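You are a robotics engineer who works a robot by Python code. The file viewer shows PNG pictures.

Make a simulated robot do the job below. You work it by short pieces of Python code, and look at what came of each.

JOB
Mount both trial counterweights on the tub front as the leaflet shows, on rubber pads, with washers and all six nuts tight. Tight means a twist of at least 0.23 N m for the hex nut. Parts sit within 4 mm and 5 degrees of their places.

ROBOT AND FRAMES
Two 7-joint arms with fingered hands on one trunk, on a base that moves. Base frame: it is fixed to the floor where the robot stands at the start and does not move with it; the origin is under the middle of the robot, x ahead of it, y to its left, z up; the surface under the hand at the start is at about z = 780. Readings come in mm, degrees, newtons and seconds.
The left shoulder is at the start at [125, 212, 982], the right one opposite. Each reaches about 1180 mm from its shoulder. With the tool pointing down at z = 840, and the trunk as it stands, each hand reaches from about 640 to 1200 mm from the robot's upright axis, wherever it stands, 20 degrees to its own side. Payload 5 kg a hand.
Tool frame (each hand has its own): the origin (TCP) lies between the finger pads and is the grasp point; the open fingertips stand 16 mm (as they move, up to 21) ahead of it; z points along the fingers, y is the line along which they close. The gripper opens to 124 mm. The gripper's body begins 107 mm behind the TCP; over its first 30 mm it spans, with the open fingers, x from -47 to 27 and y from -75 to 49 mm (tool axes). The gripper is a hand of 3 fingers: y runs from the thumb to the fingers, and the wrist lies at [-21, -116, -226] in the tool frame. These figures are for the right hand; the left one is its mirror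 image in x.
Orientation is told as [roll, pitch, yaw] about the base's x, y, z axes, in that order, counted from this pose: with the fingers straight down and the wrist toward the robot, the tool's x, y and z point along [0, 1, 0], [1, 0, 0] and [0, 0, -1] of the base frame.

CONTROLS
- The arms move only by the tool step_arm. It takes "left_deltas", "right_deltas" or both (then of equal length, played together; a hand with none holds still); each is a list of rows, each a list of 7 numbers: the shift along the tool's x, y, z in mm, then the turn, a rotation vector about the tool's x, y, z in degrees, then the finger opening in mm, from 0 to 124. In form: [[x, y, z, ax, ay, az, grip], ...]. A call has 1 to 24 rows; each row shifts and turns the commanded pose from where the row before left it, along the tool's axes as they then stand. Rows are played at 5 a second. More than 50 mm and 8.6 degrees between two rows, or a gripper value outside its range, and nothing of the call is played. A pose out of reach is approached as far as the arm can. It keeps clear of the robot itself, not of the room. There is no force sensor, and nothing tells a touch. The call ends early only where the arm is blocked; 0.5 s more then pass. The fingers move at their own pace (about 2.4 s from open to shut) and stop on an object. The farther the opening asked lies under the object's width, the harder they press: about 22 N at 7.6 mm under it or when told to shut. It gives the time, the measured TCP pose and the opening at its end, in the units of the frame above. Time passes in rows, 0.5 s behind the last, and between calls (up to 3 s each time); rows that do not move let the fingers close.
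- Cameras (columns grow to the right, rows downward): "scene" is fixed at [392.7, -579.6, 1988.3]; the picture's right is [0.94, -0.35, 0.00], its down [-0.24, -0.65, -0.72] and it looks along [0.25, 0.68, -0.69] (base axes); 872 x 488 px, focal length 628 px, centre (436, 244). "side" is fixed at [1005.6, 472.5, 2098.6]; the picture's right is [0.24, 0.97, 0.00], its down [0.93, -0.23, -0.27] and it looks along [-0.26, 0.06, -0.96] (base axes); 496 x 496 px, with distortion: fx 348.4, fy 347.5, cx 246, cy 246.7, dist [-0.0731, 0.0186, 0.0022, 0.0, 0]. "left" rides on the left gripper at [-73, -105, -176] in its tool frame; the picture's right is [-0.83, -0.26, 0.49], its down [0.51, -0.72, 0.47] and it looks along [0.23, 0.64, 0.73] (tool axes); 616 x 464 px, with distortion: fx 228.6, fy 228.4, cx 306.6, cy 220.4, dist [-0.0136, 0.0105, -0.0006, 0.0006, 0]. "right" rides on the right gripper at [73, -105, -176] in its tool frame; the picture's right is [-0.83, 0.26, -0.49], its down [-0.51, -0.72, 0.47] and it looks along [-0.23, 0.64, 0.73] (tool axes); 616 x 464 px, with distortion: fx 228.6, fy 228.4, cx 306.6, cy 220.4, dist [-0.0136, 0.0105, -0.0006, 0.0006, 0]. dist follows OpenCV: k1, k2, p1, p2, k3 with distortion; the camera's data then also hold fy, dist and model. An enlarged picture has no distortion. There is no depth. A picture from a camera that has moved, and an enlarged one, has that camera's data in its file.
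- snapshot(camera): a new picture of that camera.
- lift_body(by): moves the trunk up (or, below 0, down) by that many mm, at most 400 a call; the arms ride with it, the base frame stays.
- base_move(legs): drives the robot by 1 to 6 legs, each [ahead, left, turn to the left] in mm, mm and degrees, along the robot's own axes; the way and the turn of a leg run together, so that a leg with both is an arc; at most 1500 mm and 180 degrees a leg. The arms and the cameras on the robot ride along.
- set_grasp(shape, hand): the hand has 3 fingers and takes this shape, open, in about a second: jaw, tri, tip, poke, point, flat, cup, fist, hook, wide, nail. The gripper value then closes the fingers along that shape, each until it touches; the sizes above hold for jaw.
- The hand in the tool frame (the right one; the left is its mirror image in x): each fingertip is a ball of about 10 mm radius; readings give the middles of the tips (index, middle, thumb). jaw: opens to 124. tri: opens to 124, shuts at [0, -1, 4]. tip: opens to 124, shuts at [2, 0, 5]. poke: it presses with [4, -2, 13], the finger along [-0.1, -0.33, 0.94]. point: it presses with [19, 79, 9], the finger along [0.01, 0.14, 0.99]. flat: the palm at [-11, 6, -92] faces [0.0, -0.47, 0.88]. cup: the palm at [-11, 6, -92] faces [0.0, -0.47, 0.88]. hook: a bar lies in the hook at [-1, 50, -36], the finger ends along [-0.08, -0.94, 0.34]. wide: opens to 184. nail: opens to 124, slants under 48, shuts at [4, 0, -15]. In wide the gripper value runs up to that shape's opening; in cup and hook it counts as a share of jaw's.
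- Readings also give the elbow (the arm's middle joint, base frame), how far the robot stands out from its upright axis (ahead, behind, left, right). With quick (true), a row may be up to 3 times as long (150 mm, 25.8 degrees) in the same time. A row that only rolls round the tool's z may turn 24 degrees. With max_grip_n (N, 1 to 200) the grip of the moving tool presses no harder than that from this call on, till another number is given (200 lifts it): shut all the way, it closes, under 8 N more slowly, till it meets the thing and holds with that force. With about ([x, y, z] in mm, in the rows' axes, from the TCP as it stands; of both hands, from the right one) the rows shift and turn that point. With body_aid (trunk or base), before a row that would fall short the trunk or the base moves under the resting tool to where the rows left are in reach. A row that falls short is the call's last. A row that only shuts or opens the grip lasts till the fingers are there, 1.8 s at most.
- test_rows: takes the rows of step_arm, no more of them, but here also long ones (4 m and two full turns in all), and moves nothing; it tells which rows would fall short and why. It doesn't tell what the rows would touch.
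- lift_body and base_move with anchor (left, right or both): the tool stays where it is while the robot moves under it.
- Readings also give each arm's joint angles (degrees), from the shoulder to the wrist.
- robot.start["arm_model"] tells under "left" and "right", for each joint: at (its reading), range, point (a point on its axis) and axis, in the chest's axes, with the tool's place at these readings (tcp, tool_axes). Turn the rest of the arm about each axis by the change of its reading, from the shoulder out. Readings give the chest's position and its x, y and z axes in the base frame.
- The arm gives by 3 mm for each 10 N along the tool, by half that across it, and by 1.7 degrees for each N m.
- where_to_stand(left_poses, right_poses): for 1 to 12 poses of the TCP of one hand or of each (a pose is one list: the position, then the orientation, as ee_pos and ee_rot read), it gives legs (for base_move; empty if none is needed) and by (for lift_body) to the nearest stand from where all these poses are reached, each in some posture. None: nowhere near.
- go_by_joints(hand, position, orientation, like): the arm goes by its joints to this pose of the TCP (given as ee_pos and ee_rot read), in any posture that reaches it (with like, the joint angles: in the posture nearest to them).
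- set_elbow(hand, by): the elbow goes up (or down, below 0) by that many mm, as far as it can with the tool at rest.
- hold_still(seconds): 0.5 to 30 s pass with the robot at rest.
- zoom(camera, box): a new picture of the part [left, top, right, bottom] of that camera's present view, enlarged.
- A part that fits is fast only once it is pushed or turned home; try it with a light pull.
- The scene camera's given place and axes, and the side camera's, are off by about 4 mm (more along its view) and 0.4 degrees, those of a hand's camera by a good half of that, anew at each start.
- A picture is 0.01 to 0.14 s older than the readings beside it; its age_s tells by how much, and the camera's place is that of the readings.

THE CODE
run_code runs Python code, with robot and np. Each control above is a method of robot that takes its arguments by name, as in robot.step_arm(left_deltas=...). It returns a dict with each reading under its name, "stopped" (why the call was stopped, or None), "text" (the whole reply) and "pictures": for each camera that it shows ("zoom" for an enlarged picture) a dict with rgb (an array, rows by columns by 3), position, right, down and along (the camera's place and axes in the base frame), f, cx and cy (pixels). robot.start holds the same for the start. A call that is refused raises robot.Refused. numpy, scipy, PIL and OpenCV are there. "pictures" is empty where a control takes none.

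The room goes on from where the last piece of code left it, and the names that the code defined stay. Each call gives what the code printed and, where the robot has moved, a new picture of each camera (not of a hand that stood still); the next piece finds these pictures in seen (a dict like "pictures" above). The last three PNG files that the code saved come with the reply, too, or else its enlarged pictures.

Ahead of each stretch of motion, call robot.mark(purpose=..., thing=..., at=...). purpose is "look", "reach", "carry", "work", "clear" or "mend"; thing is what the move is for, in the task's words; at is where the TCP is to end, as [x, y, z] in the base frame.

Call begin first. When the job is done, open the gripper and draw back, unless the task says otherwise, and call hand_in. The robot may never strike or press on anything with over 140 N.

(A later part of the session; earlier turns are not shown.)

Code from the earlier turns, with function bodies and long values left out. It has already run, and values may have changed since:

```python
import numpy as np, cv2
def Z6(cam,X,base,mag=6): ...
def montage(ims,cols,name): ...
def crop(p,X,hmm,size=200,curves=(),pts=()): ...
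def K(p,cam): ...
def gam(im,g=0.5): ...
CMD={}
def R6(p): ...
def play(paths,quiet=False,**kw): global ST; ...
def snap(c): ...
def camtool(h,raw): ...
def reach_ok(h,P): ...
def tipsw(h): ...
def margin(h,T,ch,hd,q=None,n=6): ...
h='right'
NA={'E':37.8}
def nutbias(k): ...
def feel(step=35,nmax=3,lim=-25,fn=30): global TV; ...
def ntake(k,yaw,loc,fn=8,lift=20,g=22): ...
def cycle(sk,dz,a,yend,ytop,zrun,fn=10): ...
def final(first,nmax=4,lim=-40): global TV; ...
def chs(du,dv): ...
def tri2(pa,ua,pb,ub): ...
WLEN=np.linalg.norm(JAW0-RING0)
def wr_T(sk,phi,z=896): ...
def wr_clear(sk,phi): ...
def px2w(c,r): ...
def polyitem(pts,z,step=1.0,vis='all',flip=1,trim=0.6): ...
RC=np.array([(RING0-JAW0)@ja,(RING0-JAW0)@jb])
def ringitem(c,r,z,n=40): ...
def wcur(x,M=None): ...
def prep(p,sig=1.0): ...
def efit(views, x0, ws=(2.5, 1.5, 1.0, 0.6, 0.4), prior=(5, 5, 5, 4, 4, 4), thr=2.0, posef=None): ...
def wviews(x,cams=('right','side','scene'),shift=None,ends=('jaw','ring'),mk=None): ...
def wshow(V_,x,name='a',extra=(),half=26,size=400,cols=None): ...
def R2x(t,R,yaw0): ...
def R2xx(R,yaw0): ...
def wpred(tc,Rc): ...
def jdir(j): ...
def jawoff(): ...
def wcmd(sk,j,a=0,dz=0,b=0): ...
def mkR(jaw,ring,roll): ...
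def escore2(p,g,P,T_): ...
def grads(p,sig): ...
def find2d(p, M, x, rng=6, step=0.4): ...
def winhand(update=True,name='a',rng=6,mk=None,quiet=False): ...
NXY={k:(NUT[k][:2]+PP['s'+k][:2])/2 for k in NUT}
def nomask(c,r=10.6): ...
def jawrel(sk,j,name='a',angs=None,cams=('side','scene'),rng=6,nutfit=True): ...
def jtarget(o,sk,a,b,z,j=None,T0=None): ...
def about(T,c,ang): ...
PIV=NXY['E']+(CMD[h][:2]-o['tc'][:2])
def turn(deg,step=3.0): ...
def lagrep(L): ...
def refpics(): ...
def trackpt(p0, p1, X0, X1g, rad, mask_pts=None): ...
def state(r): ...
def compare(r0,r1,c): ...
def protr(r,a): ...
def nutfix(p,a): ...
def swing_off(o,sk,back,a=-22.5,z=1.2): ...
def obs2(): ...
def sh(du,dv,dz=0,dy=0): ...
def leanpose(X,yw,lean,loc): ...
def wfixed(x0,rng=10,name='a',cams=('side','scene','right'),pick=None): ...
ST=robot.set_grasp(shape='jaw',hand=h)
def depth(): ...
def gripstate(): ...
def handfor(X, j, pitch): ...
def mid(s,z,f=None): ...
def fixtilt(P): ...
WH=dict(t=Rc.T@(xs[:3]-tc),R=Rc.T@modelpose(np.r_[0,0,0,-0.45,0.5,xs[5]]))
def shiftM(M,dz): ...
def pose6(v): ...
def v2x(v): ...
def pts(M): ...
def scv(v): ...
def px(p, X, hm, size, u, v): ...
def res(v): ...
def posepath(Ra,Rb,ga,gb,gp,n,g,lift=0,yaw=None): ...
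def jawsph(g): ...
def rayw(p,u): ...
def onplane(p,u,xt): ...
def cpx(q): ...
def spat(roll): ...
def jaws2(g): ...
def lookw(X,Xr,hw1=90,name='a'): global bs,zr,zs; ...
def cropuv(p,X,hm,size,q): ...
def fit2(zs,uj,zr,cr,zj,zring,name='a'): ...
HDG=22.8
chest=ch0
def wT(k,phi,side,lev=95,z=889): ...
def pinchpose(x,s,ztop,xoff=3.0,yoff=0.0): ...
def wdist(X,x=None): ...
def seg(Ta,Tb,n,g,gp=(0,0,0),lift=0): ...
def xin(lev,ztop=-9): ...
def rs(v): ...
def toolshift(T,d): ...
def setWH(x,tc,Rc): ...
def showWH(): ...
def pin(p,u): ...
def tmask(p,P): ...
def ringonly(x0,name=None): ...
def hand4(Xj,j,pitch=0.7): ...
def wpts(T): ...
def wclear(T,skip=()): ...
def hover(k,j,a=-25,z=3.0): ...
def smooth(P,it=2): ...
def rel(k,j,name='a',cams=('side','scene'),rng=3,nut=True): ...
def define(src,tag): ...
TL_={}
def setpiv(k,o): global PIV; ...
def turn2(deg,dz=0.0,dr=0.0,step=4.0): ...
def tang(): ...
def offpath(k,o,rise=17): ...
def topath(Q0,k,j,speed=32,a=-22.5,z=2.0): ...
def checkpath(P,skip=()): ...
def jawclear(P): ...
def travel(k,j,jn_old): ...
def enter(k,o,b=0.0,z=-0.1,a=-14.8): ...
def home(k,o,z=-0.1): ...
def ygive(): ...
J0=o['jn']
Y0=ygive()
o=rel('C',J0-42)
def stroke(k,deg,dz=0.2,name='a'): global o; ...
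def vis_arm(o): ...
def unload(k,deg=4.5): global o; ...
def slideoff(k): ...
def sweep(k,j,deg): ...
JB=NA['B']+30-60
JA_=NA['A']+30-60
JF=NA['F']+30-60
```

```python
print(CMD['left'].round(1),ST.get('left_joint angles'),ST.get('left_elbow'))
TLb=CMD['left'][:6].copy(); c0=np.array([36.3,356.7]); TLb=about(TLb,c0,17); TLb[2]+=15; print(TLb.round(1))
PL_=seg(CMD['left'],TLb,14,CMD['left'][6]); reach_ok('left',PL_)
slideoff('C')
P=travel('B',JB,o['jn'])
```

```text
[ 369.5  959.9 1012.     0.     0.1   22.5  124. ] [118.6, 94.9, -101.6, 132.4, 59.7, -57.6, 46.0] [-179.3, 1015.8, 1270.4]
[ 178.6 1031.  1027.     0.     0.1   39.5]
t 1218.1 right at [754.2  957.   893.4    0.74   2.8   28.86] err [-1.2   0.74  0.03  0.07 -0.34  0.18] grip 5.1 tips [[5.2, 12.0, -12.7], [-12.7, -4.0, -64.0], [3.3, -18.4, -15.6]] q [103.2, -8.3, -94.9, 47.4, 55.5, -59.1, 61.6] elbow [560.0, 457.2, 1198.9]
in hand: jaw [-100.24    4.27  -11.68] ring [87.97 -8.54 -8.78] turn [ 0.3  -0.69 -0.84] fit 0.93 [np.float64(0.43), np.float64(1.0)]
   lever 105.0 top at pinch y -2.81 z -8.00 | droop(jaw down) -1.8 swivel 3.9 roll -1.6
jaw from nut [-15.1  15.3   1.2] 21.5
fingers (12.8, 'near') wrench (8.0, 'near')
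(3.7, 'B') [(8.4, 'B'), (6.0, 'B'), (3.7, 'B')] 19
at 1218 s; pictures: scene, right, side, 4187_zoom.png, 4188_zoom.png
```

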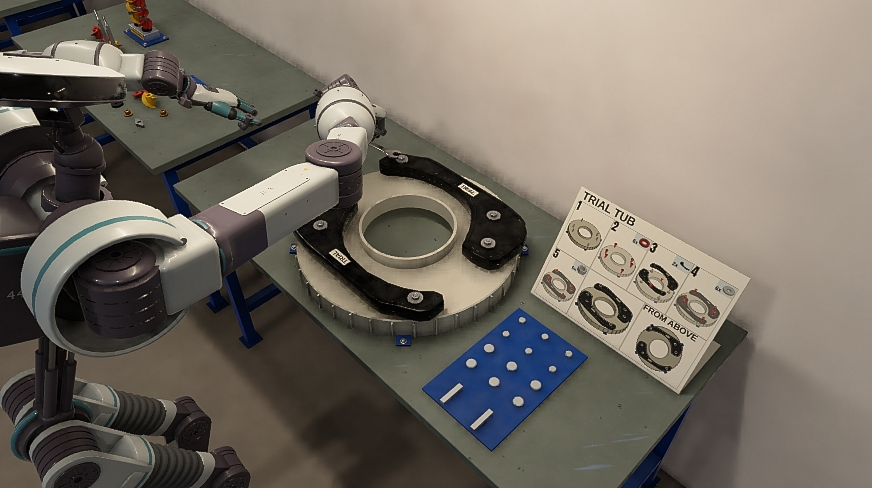

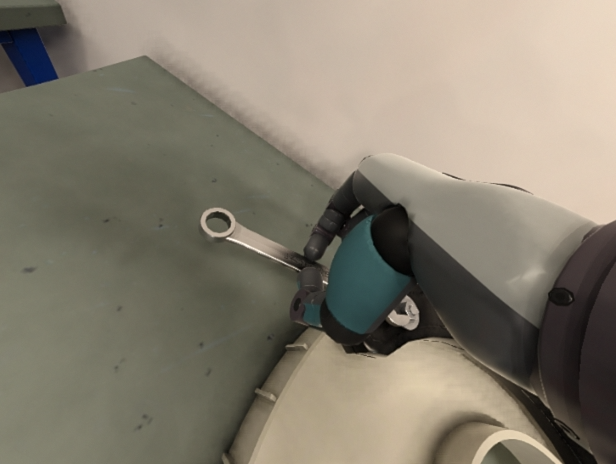

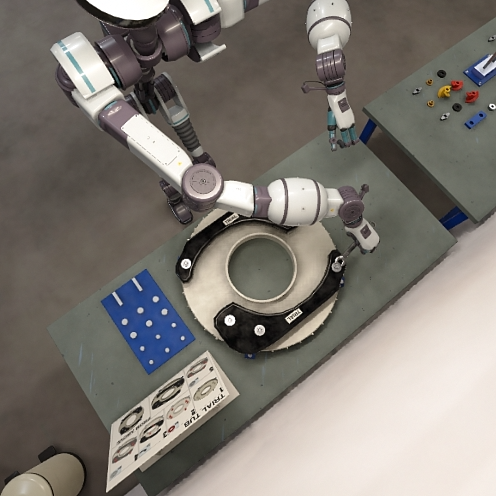

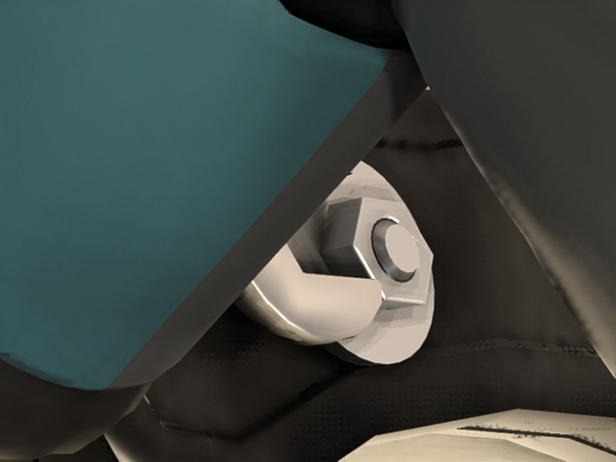

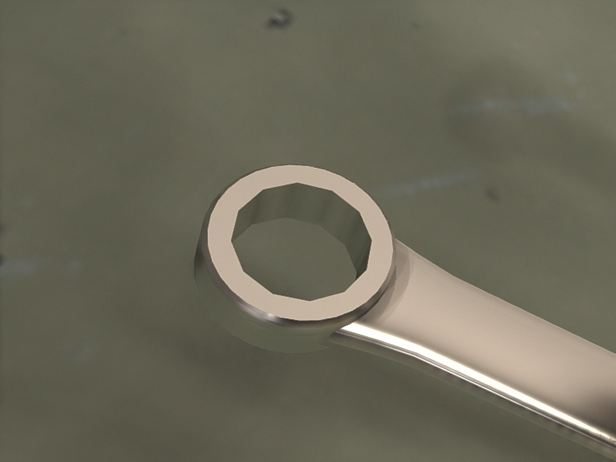

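```python
TLb=about(CMD['left'][:6].copy(),c0,12); TLb[2]+=10
PL_=seg(CMD['left'],TLb,len(P)-5,CMD['left'][6]); PL_=np.vstack([PL_]+[PL_[-1:]]*4); print(len(P),len(PL_))
robot.mark(purpose='carry',thing='wrench to hex nut',at=[float(v) for v in P[-1,:3].round(0)])
play({h:P,'left':PL_})
o=rel('B',JB)
```

```text
19 19
t 1222.0 right at [472.2  727.7  893.1   -2.02   2.43  94.96] err [-0.1   0.4  -0.33 -0.18  0.2   0.02] grip 5.2 tips [[5.2, 12.0, -12.7], [-12.7, -4.0, -64.0], [3.7, -17.9, -16.3]] q [102.2, 24.2, -97.9, 111.8, 65.4, -48.2, 22.4] elbow [643.6, 202.5, 1187.3]
t 1222.0 left at [ 237.7  1016.5  1020.1     0.06   -0.08   34.8 ] err [ 0.86  0.52 -1.91  0.04 -0.23  0.28] grip 39.6 tips [[-11.8, 42.5, -20.0], [15.2, 46.2, -11.0], [-62.0, 59.7, -50.7]] q [118.0, 113.9, -98.7, 136.1, 61.8, -58.6, 41.6] elbow [-312.9, 928.2, 1260.6]
in hand: jaw [-100.01    0.09  -12.58] ring [88.53 -5.34 -8.24] turn [-0.4  -0.42  2.23] fit 0.87 [np.float64(0.42), np.float64(1.0)]
   lever 104.6 top at pinch y -2.85 z -8.11 | droop(jaw down) -2.2 swivel 1.6 roll -1.9
   right jaw 1.00 1.00 nut 0.81 1.00 nut off [-1.91 -2.94] ang -6.8 rel a -22.02 b -2.88 z -0.85
   side jaw 0.96 0.79 nut 0.84 0.46 nut off [ 0.02 -0.15] ang -8.8 rel a -24.81 b -2.88 z -0.36
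   scene no jaw 0.15 0.06
B: along -24.38 lateral -3.38 top 1.31 | jaw dir 20.80 nut dir 23.16 | tilt [0.1 0.6] res 1.4 d [-0.04  1.5   2.16]
at 1222 s; pictures: scene, right, left, side, a.png
```

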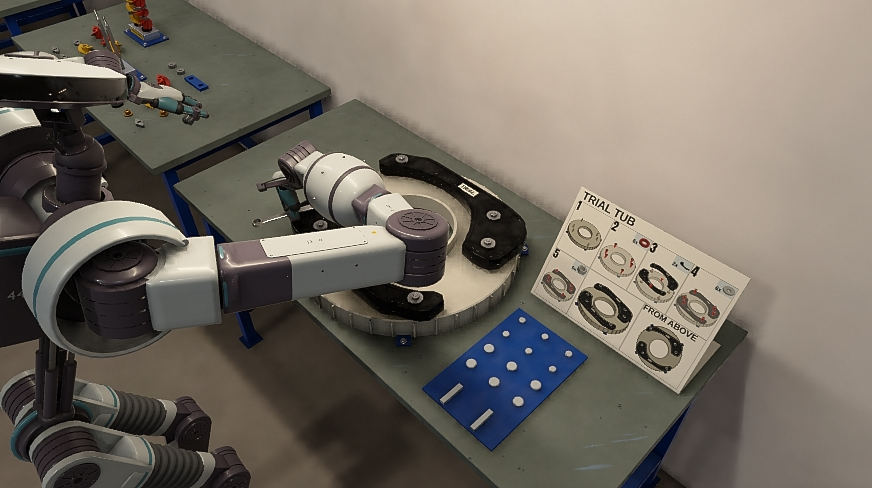

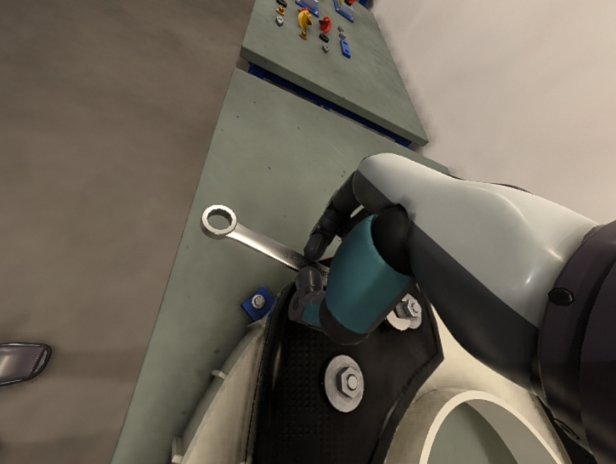

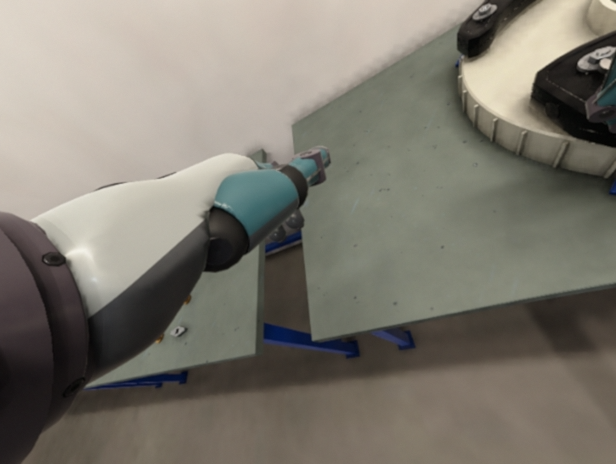

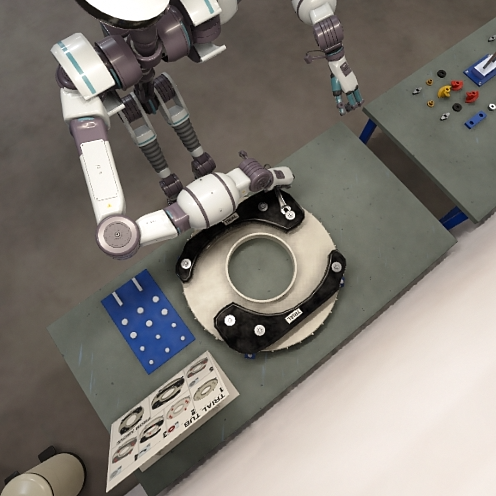

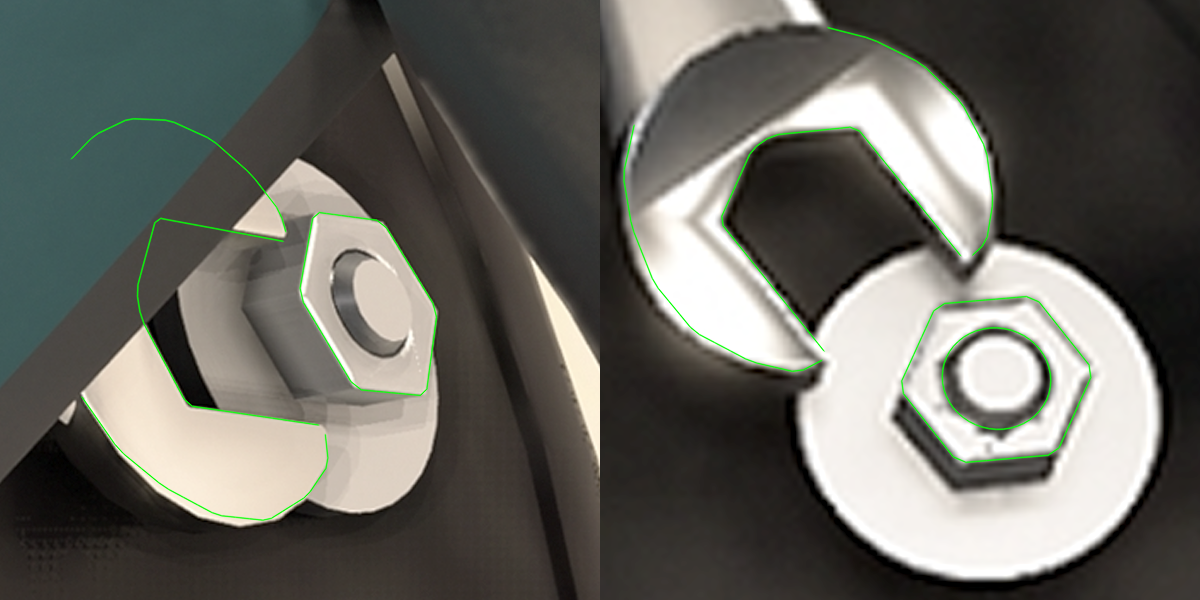

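```python
def approach(k,o):
    robot.mark(purpose='work',thing='hex nut',at=[float(v) for v in jtarget(o,k,-2,0,0)[:3].round(0)])
    T1=jtarget(o,k,-19.3,0,0.2); play({h:seg(CMD[h],T1,3,0)})
approach('B',o); o=rel('B',JB)
```

```text
t 1222.9 right at [475.9  728.3  892.5   -1.51   2.32  97.37] err [-0.22 -0.04  0.18  0.33  0.09  0.07] grip 5.2 tips [[5.2, 12.0, -12.7], [-12.7, -4.0, -64.0], [3.7, -17.9, -16.3]] q [102.4, 24.3, -98.0, 110.9, 67.9, -47.0, 18.1] elbow [644.8, 203.0, 1188.8]
in hand: jaw [-100.      0.24  -12.42] ring [88.54 -5.28 -8.17] turn [-0.09  0.03 -0.03] fit 0.87 [np.float64(0.55), np.float64(1.0)]
   lever 104.6 top at pinch y -2.75 z -8.00 | droop(jaw down) -2.2 swivel 1.6 roll -2.0
   right jaw 1.00 1.00 nut 0.82 1.00 nut off [-1.22 -2.24] ang -6.7 rel a -18.21 b 0.68 z 0.06
   side jaw 0.94 0.76 nut 0.83 0.46 nut off [ 0.09 -0.1 ] ang -8.7 rel a -19.55 b 0.79 z 0.35
   scene no jaw 0.13 0.07
B: along -19.36 lateral 0.47 top 1.13 | jaw dir 23.25 nut dir 23.22 | tilt [0.6 0.4] res 1.0 d [0.27 1.52 1.07]
at 1223 s; pictures: scene, right, side, a.png
```

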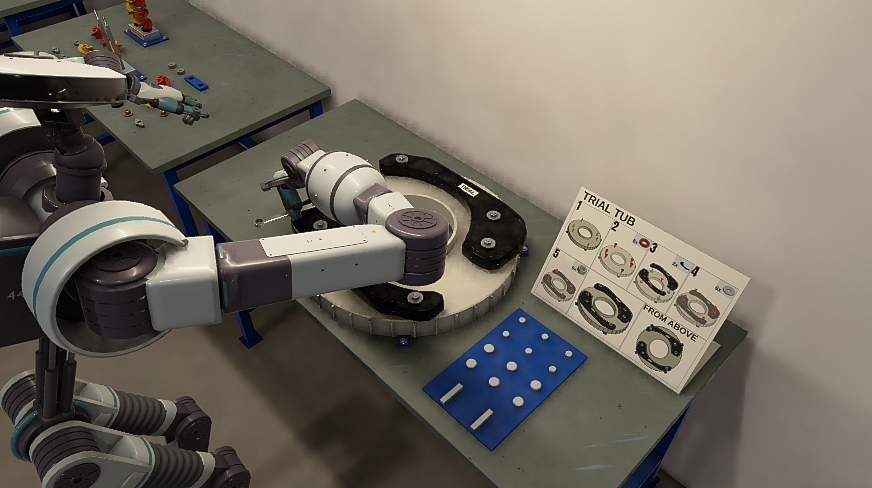

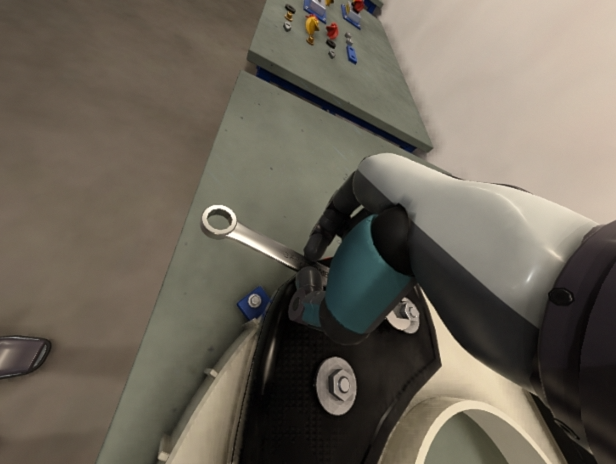

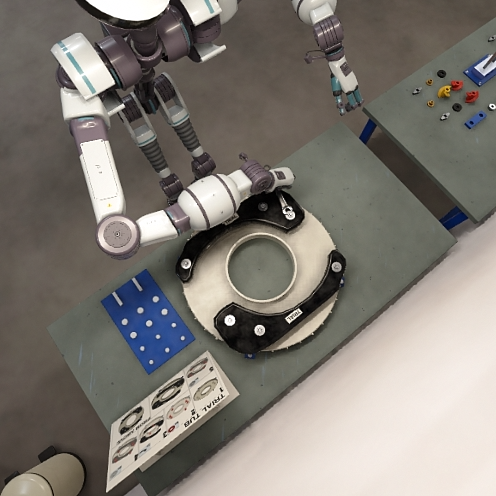

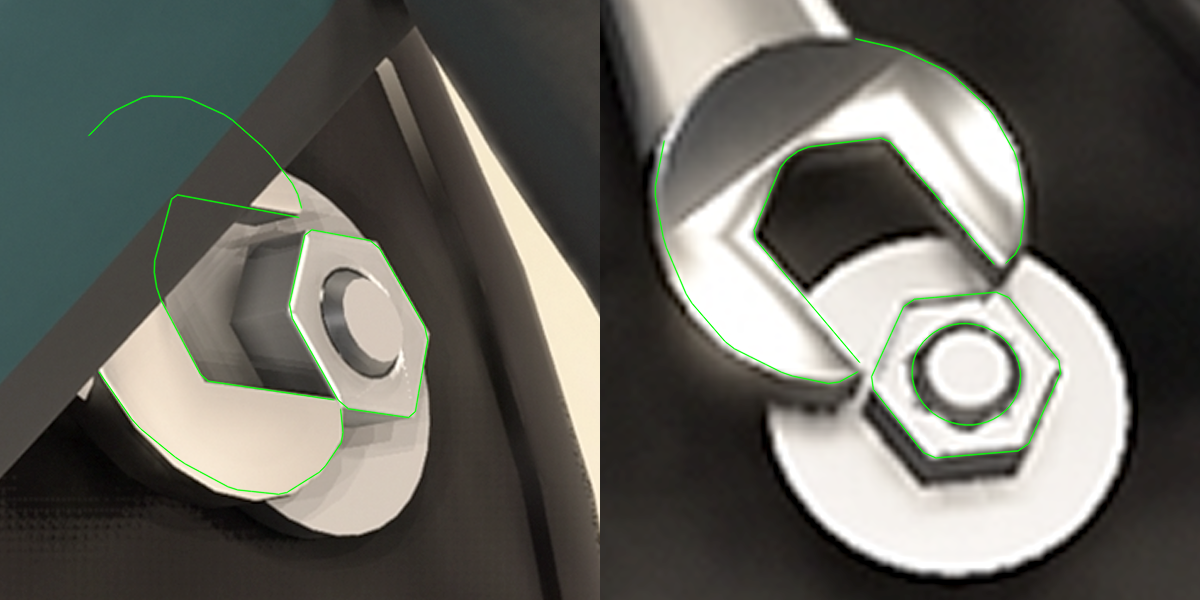

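```python
def lever():
    t,R=WH['t'],WH['R']; e=R@np.r_[RC,0]/WLEN; return (4.5-t[0])/e[0]
def engage(k,j):
    global o,J0,Y0
    L0_=lever(); enter(k,o,-0.1,0.0); o=rel(k,j,name='b')
    assert -16.2<o['a']<-13 and abs(o['b'])<1.0 and abs(lever()-L0_)<0.8,'caught'
    home(k,o); o=rel(k,j,name='a')
    assert -4.5<o['a']<0 and -2<o['z']<1.5
    setpiv(k,o); J0=o['jn']; Y0=ygive()
engage('B',JB)
```

```text
t 1224.1 right at [480.   728.8  891.1   -1.51   2.32  97.37] err [-0.53 -0.86 -0.09  0.33  0.09  0.1 ] grip 5.2 tips [[5.2, 12.0, -12.7], [-12.7, -4.0, -64.0], [3.7, -17.9, -16.3]] q [102.3, 24.3, -98.0, 110.3, 68.4, -46.7, 17.2] elbow [645.6, 200.2, 1187.1]
in hand: jaw [-100.01    0.33  -12.44] ring [88.53 -5.4  -8.23] turn [-0.    0.02 -0.06] fit 0.87 [np.float64(0.56), np.float64(1.0)]
   lever 104.6 top at pinch y -2.78 z -8.05 | droop(jaw down) -2.2 swivel 1.7 roll -2.0
   right jaw 1.00 1.00 nut 0.79 0.96 nut off [-1.16 -1.44] ang -7.1 rel a -12.93 b -0.21 z -1.50
   side jaw 0.86 0.70 nut 0.75 0.48 nut off [ 0.46 -0.03] ang -5.7 rel a -14.54 b -0.12 z -1.31
   scene no jaw 0.14 0.06
B: along -14.27 lateral -0.60 top -0.26 | jaw dir 23.28 nut dir 22.88 | tilt [0.7 0.5] res 0.8 d [0.06 0.59 1.24]
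t 1225.3 right at [491.9  733.6  889.3   -1.51   2.32  97.37] err [ 0.45 -0.99 -2.05  0.33  0.09  0.1 ] grip 5.2 tips [[5.2, 12.0, -12.7], [-12.7, -4.0, -64.0], [2.8, -18.1, -16.8]] q [102.3, 24.1, -97.7, 108.6, 69.9, -46.5, 15.3] elbow [644.1, 201.5, 1185.3]
in hand: jaw [-99.97   0.45 -13.28] ring [88.51 -5.48 -7.36] turn [-0.02 -0.52 -0.06] fit 0.89 [np.float64(0.59), np.float64(1.0)]
   lever 104.6 top at pinch y -2.77 z -7.94 | droop(jaw down) -2.7 swivel 1.8 roll -2.0
   right jaw 1.00 1.00 nut 0.59 0.97 nut off [-0.13 -0.55] ang -9.5 rel a -1.93 b -0.03 z -0.53
   side jaw 0.77 0.65 nut 0.82 0.50 nut off [ 0.17 -0.  ] ang -4.6 rel a -2.77 b -0.30 z -0.15
   scene no jaw 0.17 0.05
B: along -2.68 lateral -0.40 top 0.15 | jaw dir 23.26 nut dir 20.61 | tilt [ 0.8 -0. ] res 0.5 d [-0.48  0.02  0.68]
pivot offset [ 0.6  -0.13]
at 1225 s; pictures: scene, right, side, b.png, a.png
```

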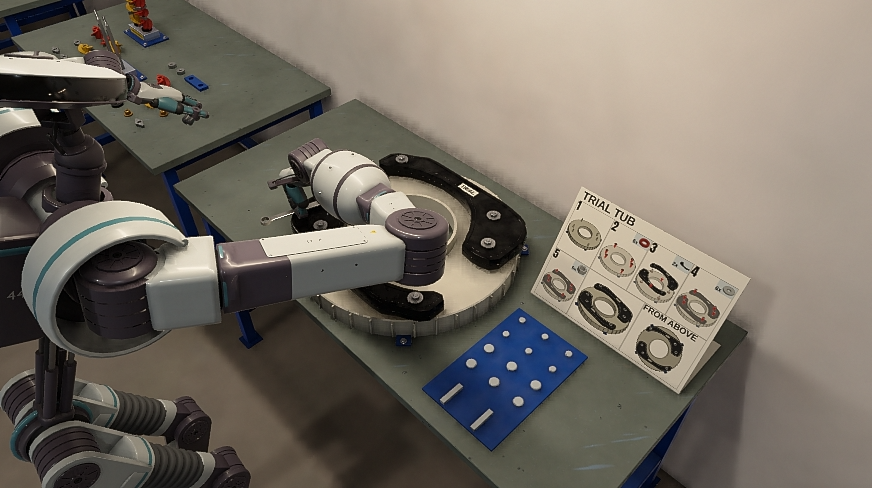

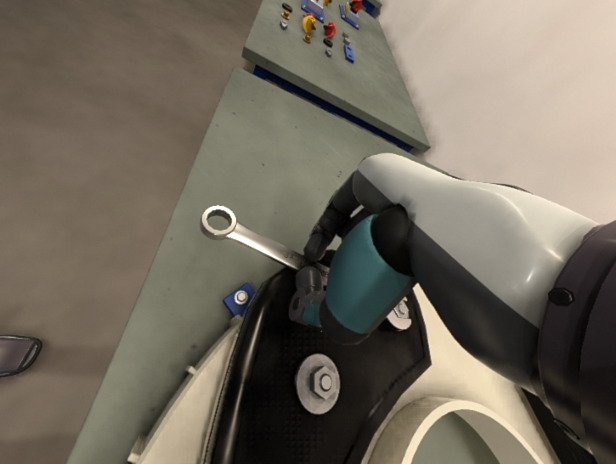

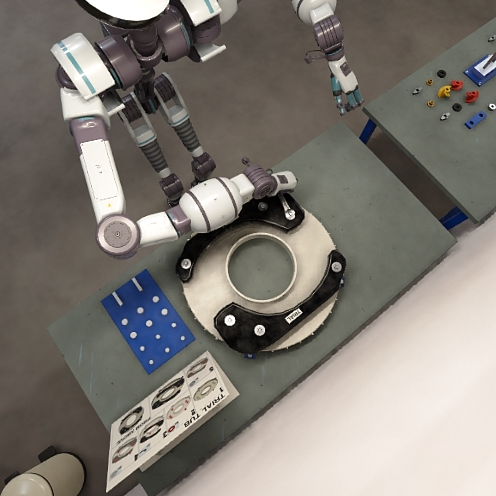

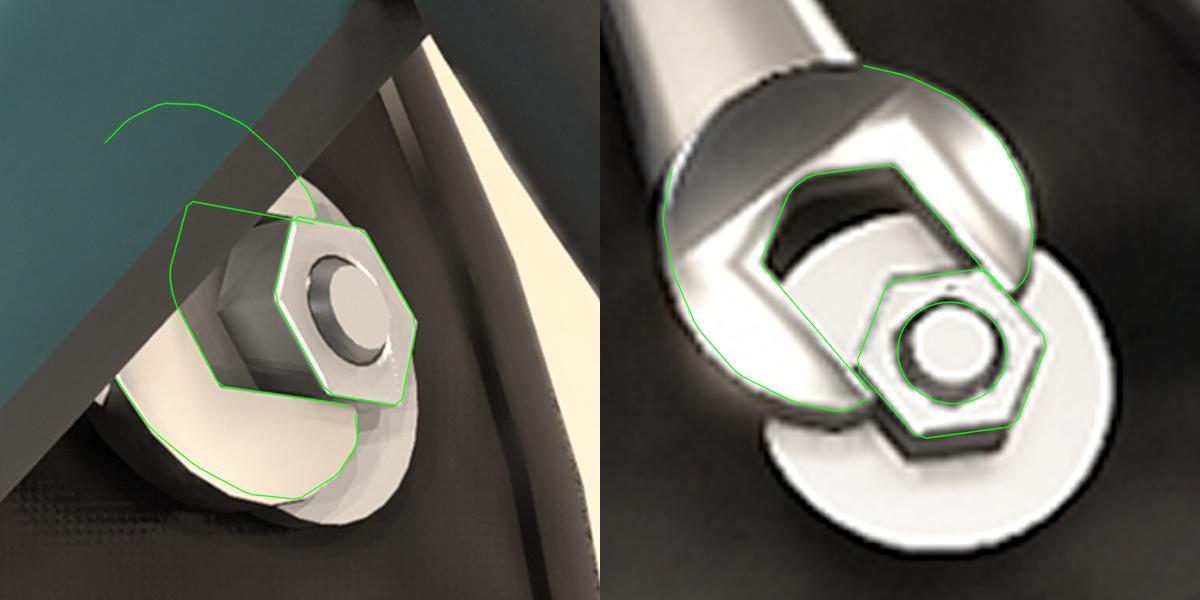

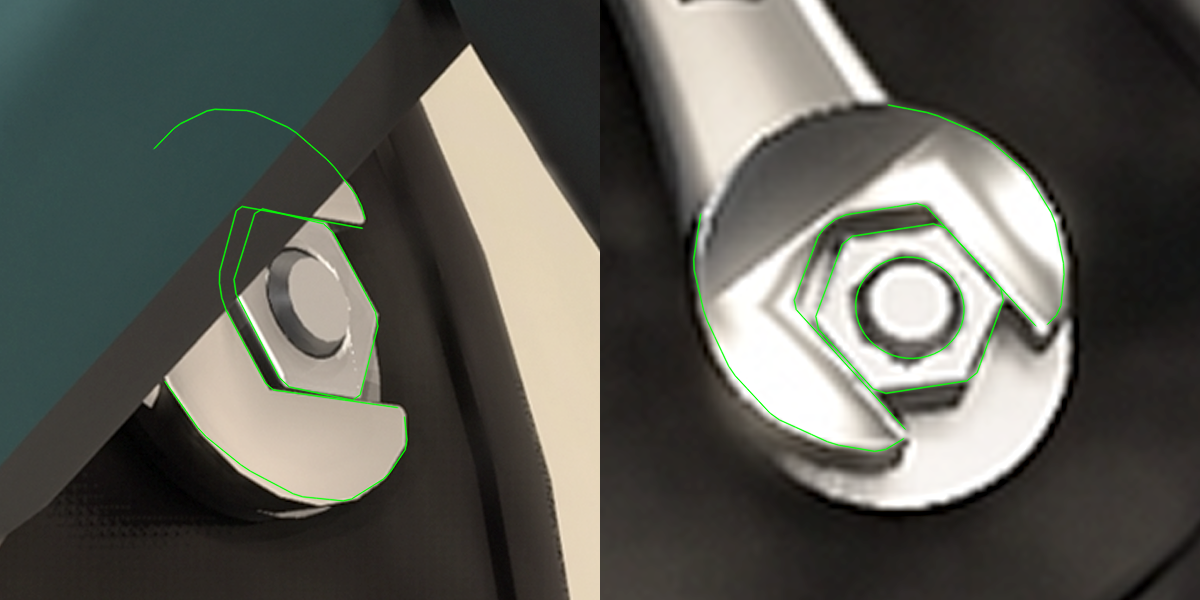

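```python
J0=23.0; o['jn']=23.0+2.5
robot.mark(purpose='work',thing='hex nut',at=[float(v) for v in about(CMD[h],PIV,-80)[:3].round(0)])
stroke('B',55,dz=0.5)
```

```text
t 1228.6 right at [521.3  823.9  893.     0.78   3.01  42.26] err [-1.22 -0.12  1.15  0.01  0.22 -0.02] grip 5.2 tips [[5.2, 12.0, -12.7], [-12.7, -4.0, -64.0], [2.9, -18.9, -16.0]] q [96.5, 10.5, -91.8, 102.0, 39.1, -76.8, 77.6] elbow [611.4, 311.6, 1140.5]
in hand: jaw [-100.83   -0.24  -12.12] ring [87.72 -5.66 -8.04] turn [0.15 0.55 0.16] fit 0.82 [np.float64(0.59), np.float64(0.9)]
   lever 105.4 top at pinch y -3.20 z -7.76 | droop(jaw down) -2.1 swivel 1.6 roll -1.9
   right jaw 1.00 1.00 nut 0.51 0.82 nut off [-2.9  -0.94] ang -59.7 rel a -0.60 b 0.36 z -0.76
   side jaw 0.85 0.55 nut 0.95 0.59 nut off [0.79 0.36] ang -60.1 rel a -2.44 b -0.41 z -1.04
   scene no jaw 0.28 0.24
B: along -1.90 lateral -0.09 top 0.44 | jaw dir -31.93 nut dir -29.73 | tilt [0.5 0.3] res 1.7 d [1.55 1.2  1.19]
==== B turned 52.7 give -0.43 arm -0.74
at 1229 s; pictures: scene, right, side, a.png
```

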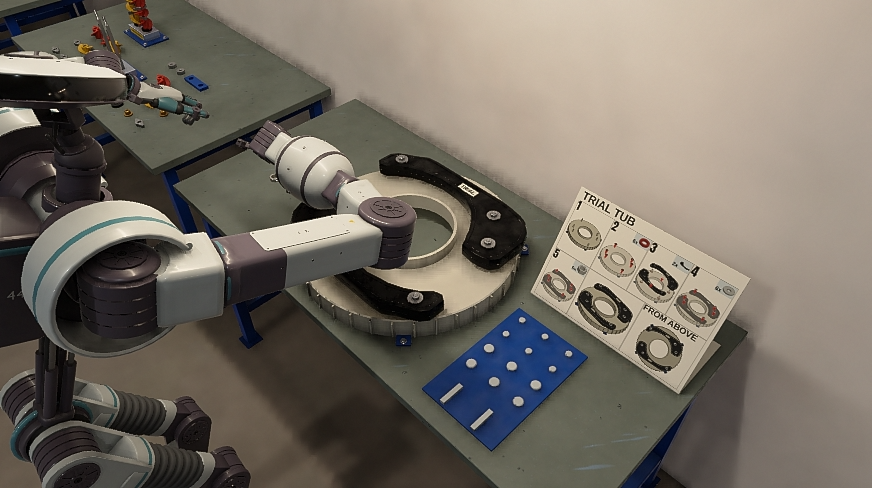

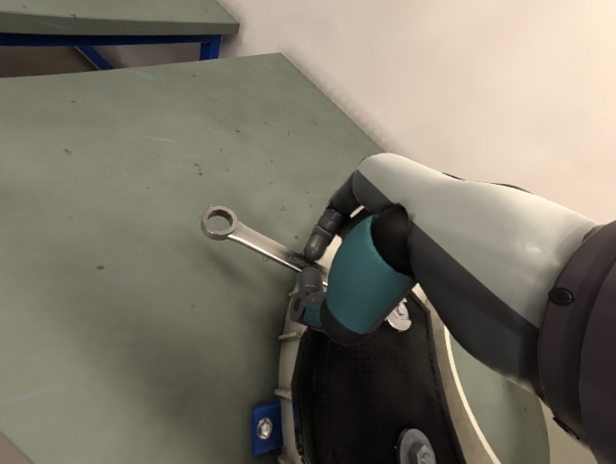

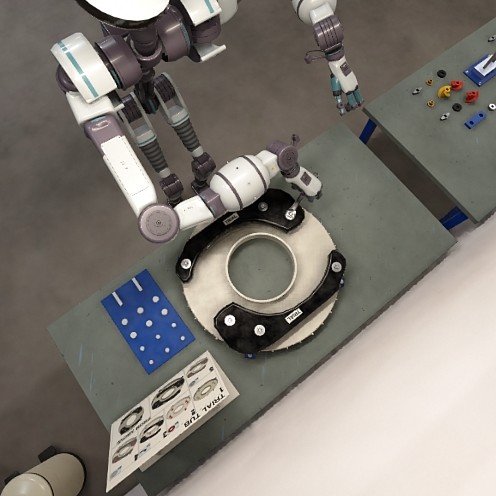

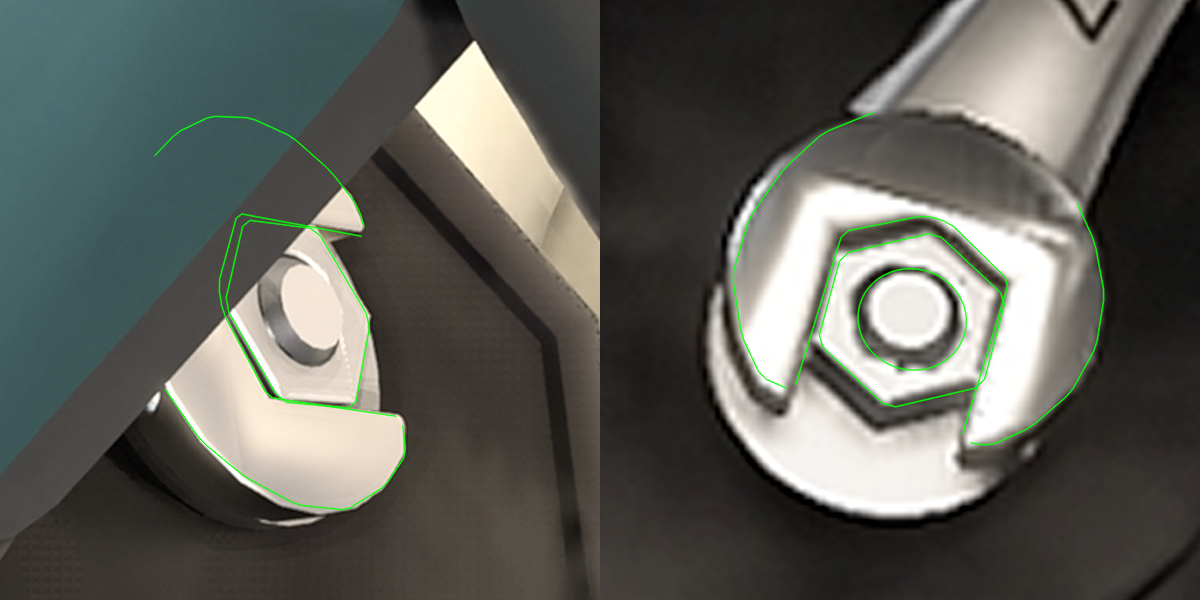

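```python
reach_ok(h,np.array([np.r_[about(CMD[h],PIV,-d),0] for d in np.linspace(0,45,10)]))
stroke('B',27,dz=-0.3)
```

```text
t 1230.4 right at [562.4  846.5  891.8    2.27   2.29  15.46] err [-1.63 -1.34  0.25  0.32  0.15  0.18] grip 5.2 tips [[5.2, 12.0, -12.7], [-12.7, -4.0, -64.0], [2.9, -18.9, -15.0]] q [94.7, 3.8, -89.2, 92.3, 36.0, -91.2, 96.1] elbow [590.5, 364.1, 1127.5]
in hand: jaw [-100.88    0.21  -12.59] ring [87.6  -6.45 -7.44] turn [ 0.26 -0.33 -0.37] fit 0.88 [np.float64(0.55), np.float64(0.99)]
   lever 105.5 top at pinch y -3.45 z -7.64 | droop(jaw down) -2.5 swivel 2.0 roll -1.6
   right jaw 1.00 1.00 nut 0.44 0.79 nut off [-3.22  0.77] ang -87.2 rel a 0.24 b 0.58 z -1.70
   side jaw 0.84 0.53 nut 0.92 0.52 nut off [ 0.43 -0.11] ang -86.6 rel a -2.81 b -0.38 z -1.99
   scene no jaw 0.18 0.07
B: along -1.94 lateral 0.02 top 0.29 | jaw dir -58.51 nut dir -57.20 | tilt [0.4 0.2] res 1.3 d [1.58 0.75 1.99]
==== B turned 80.2 give -0.69 arm -1.43
at 1230 s; pictures: scene, right, side, a.png
```

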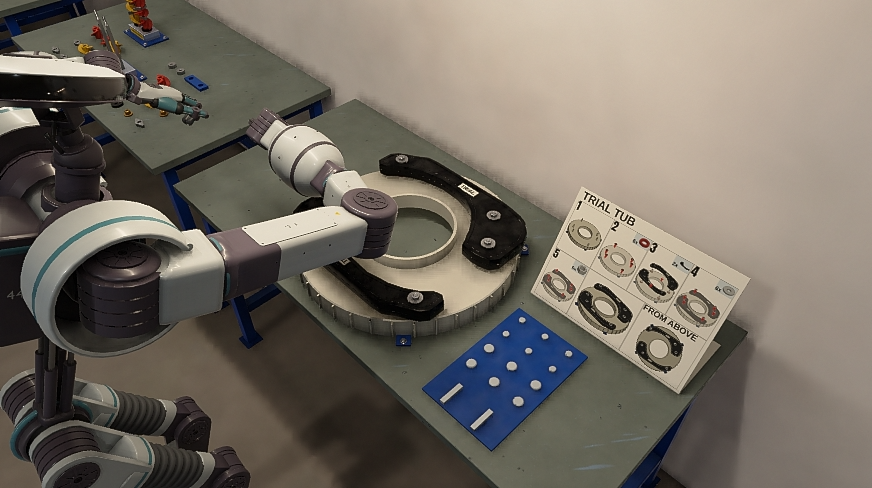

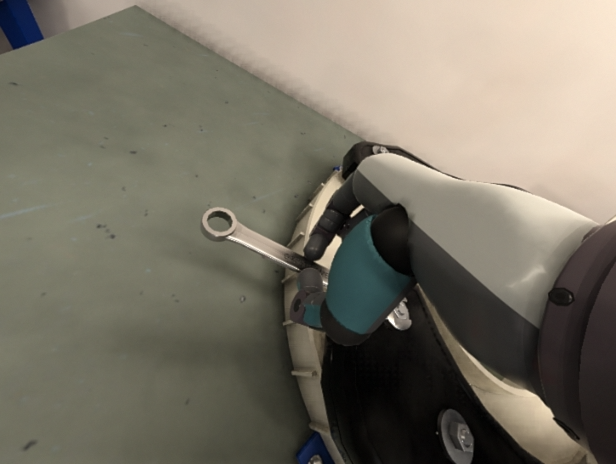

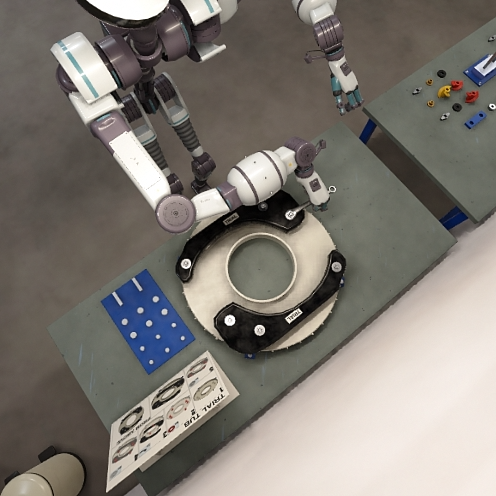

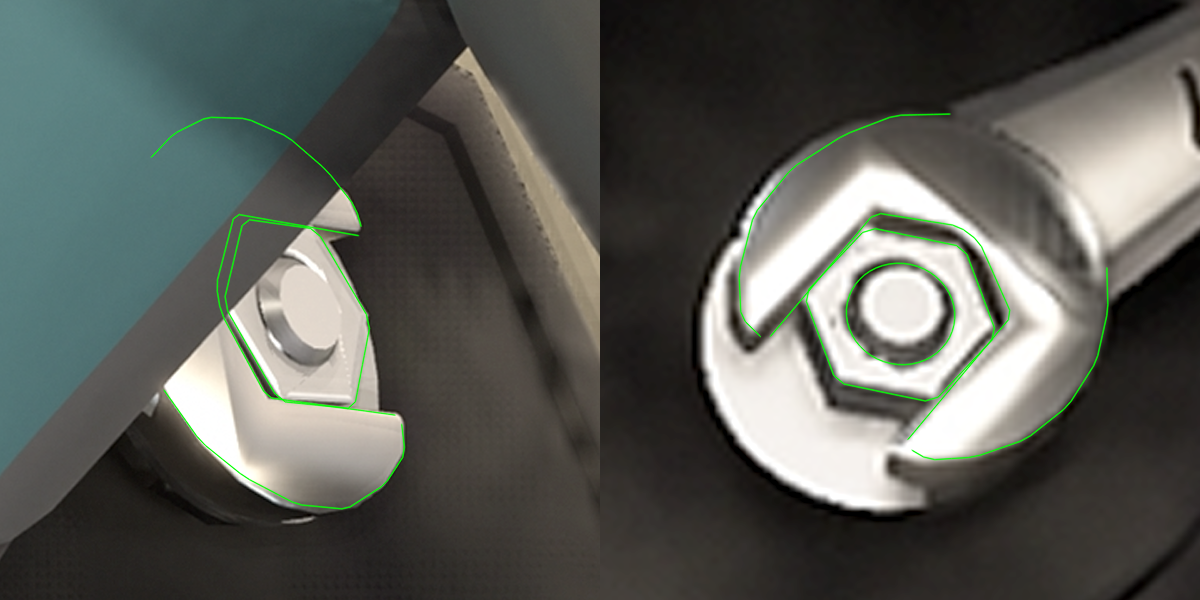

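```python
def pinchpic(cams=('left',),name='c',hm=30):
    tc,Rc=camtool(h,snap(h)); Xf=tc+Rc@[4,-3,-10]; ims=[]
    for c in cams:
        z=Z6(c,Xf,K(snap(c),c),6)
        if z is None: continue
        ims.append(gam(crop(K(z,c),Xf,hm,800,[])[0],0.55))
    montage(ims,len(ims),name)
pinchpic(('left','right'))
```

```text
at 1230 s; pictures: c.png
```

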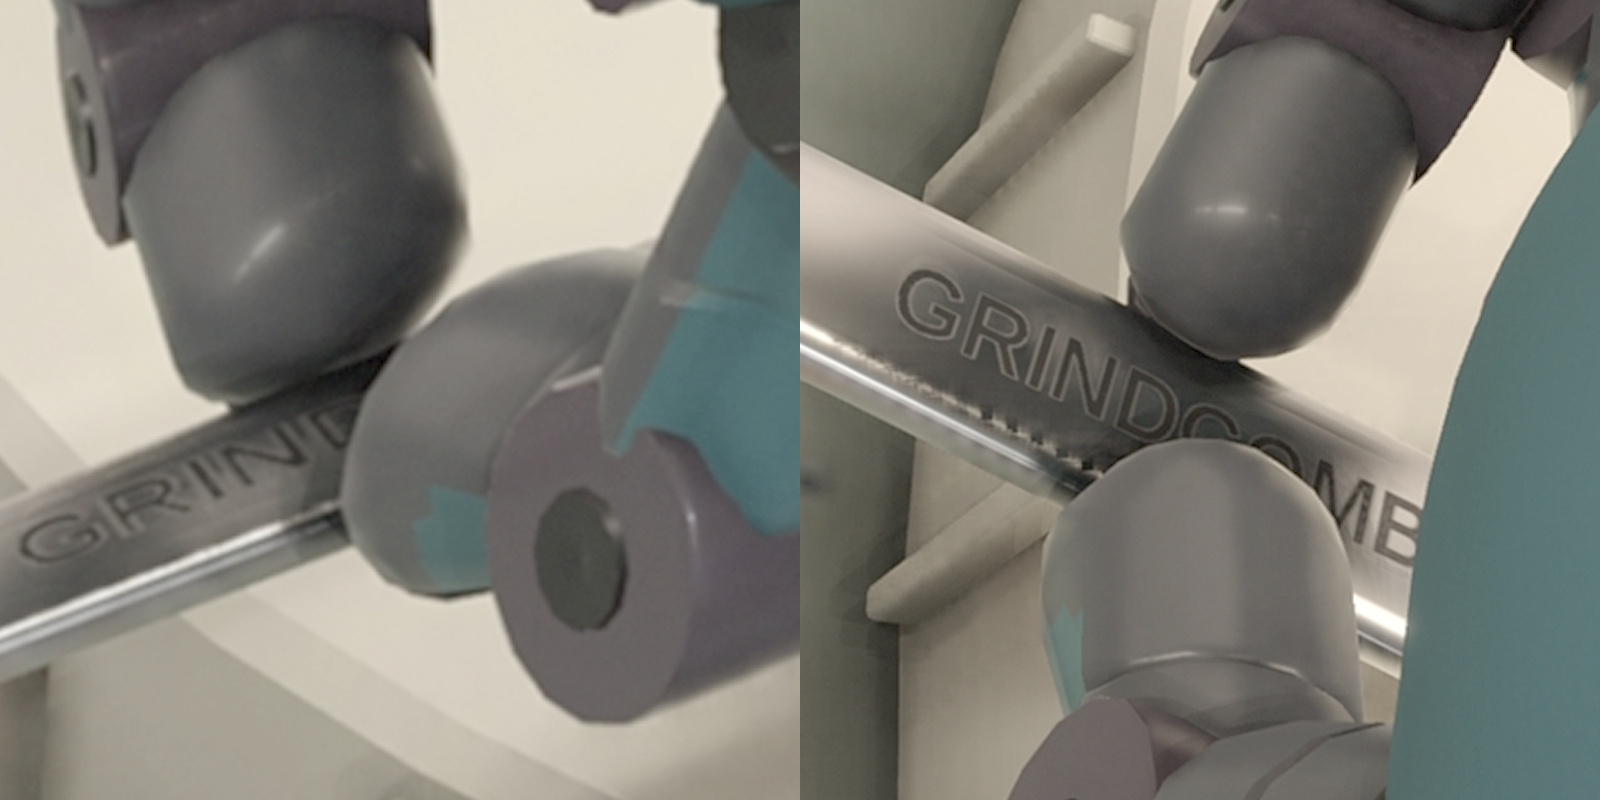

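```python
stroke('B',16,dz=-0.2,name='b')
unload('B',4.0)
```

```text
t 1231.5 right at [589.4  852.5  892.3    2.82   1.67  -0.64] err [-2.87  0.52  0.95  0.35  0.16  0.08] grip 5.1 tips [[5.2, 12.0, -12.7], [-12.7, -4.0, -64.0], [2.1, -18.6, -14.9]] q [93.9, 0.3, -87.0, 85.4, 35.7, -99.0, 105.5] elbow [577.8, 391.3, 1125.8]
in hand: jaw [-101.16    1.49  -11.42] ring [87.26 -7.78 -8.52] turn [ 0.7   0.66 -0.78] fit 0.88 [np.float64(0.54), np.float64(0.99)]
   lever 105.8 top at pinch y -3.67 z -7.71 | droop(jaw down) -1.8 swivel 2.8 roll -1.0
   right jaw 1.00 1.00 nut 0.38 0.73 nut off [-4.13 -3.68] ang -91.5 rel a -3.20 b 1.83 z 0.17
   side jaw 0.85 0.69 nut 0.91 0.44 nut off [ 0.24 -0.2 ] ang -89.6 rel a -1.63 b -0.82 z -0.22
   scene no jaw 0.18 0.19
B: along -2.02 lateral 1.68 top -0.29 | jaw dir -73.81 nut dir -61.47 | tilt [0.9 0.8] res 8.3 d [ 3.81  2.66 -0.45]
==== B turned 84.5 give -0.90 arm -2.27
t 1232.2 right at [584.2  851.6  890.4    2.41   1.74   3.17] err [-0.92 -0.09 -0.95  0.05  0.05 -0.11] grip 4.7 tips [[5.2, 12.0, -12.7], [-12.7, -4.0, -64.0], [3.1, -18.4, -15.2]] q [94.0, 1.0, -87.5, 86.7, 35.7, -97.2, 103.0] elbow [579.6, 382.2, 1123.2]
in hand: jaw [-101.15   -1.14  -12.02] ring [87.45 -4.15 -7.99] turn [-0.36 -0.33  1.9 ] fit 0.91 [np.float64(0.63), np.float64(1.0)]
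   lever 105.7 top at pinch y -2.78 z -7.69 | droop(jaw down) -2.1 swivel 0.9 roll -1.3
   right jaw 1.00 1.00 nut 0.48 0.64 nut off [-1.34 -0.91] ang -91.8 rel a -1.99 b 0.20 z -0.02
   side jaw 0.87 0.69 nut 0.90 0.33 nut off [ 0.12 -0.2 ] ang -89.9 rel a -1.74 b -0.27 z -0.21
   scene no jaw 0.13 0.14
B: along -1.78 lateral 0.08 top -0.16 | jaw dir -71.91 nut dir -61.72 | tilt [0.4 0.4] res 1.3 d [ 1.33  0.68 -0.15]
==== B {'turn': np.float64(84.72), 'pinch': 0.89, 'arm': 1.83, 'armread': 1.93, 'back': np.float64(-0.24)}
at 1232 s; pictures: scene, right, side, b.png, a.png
```

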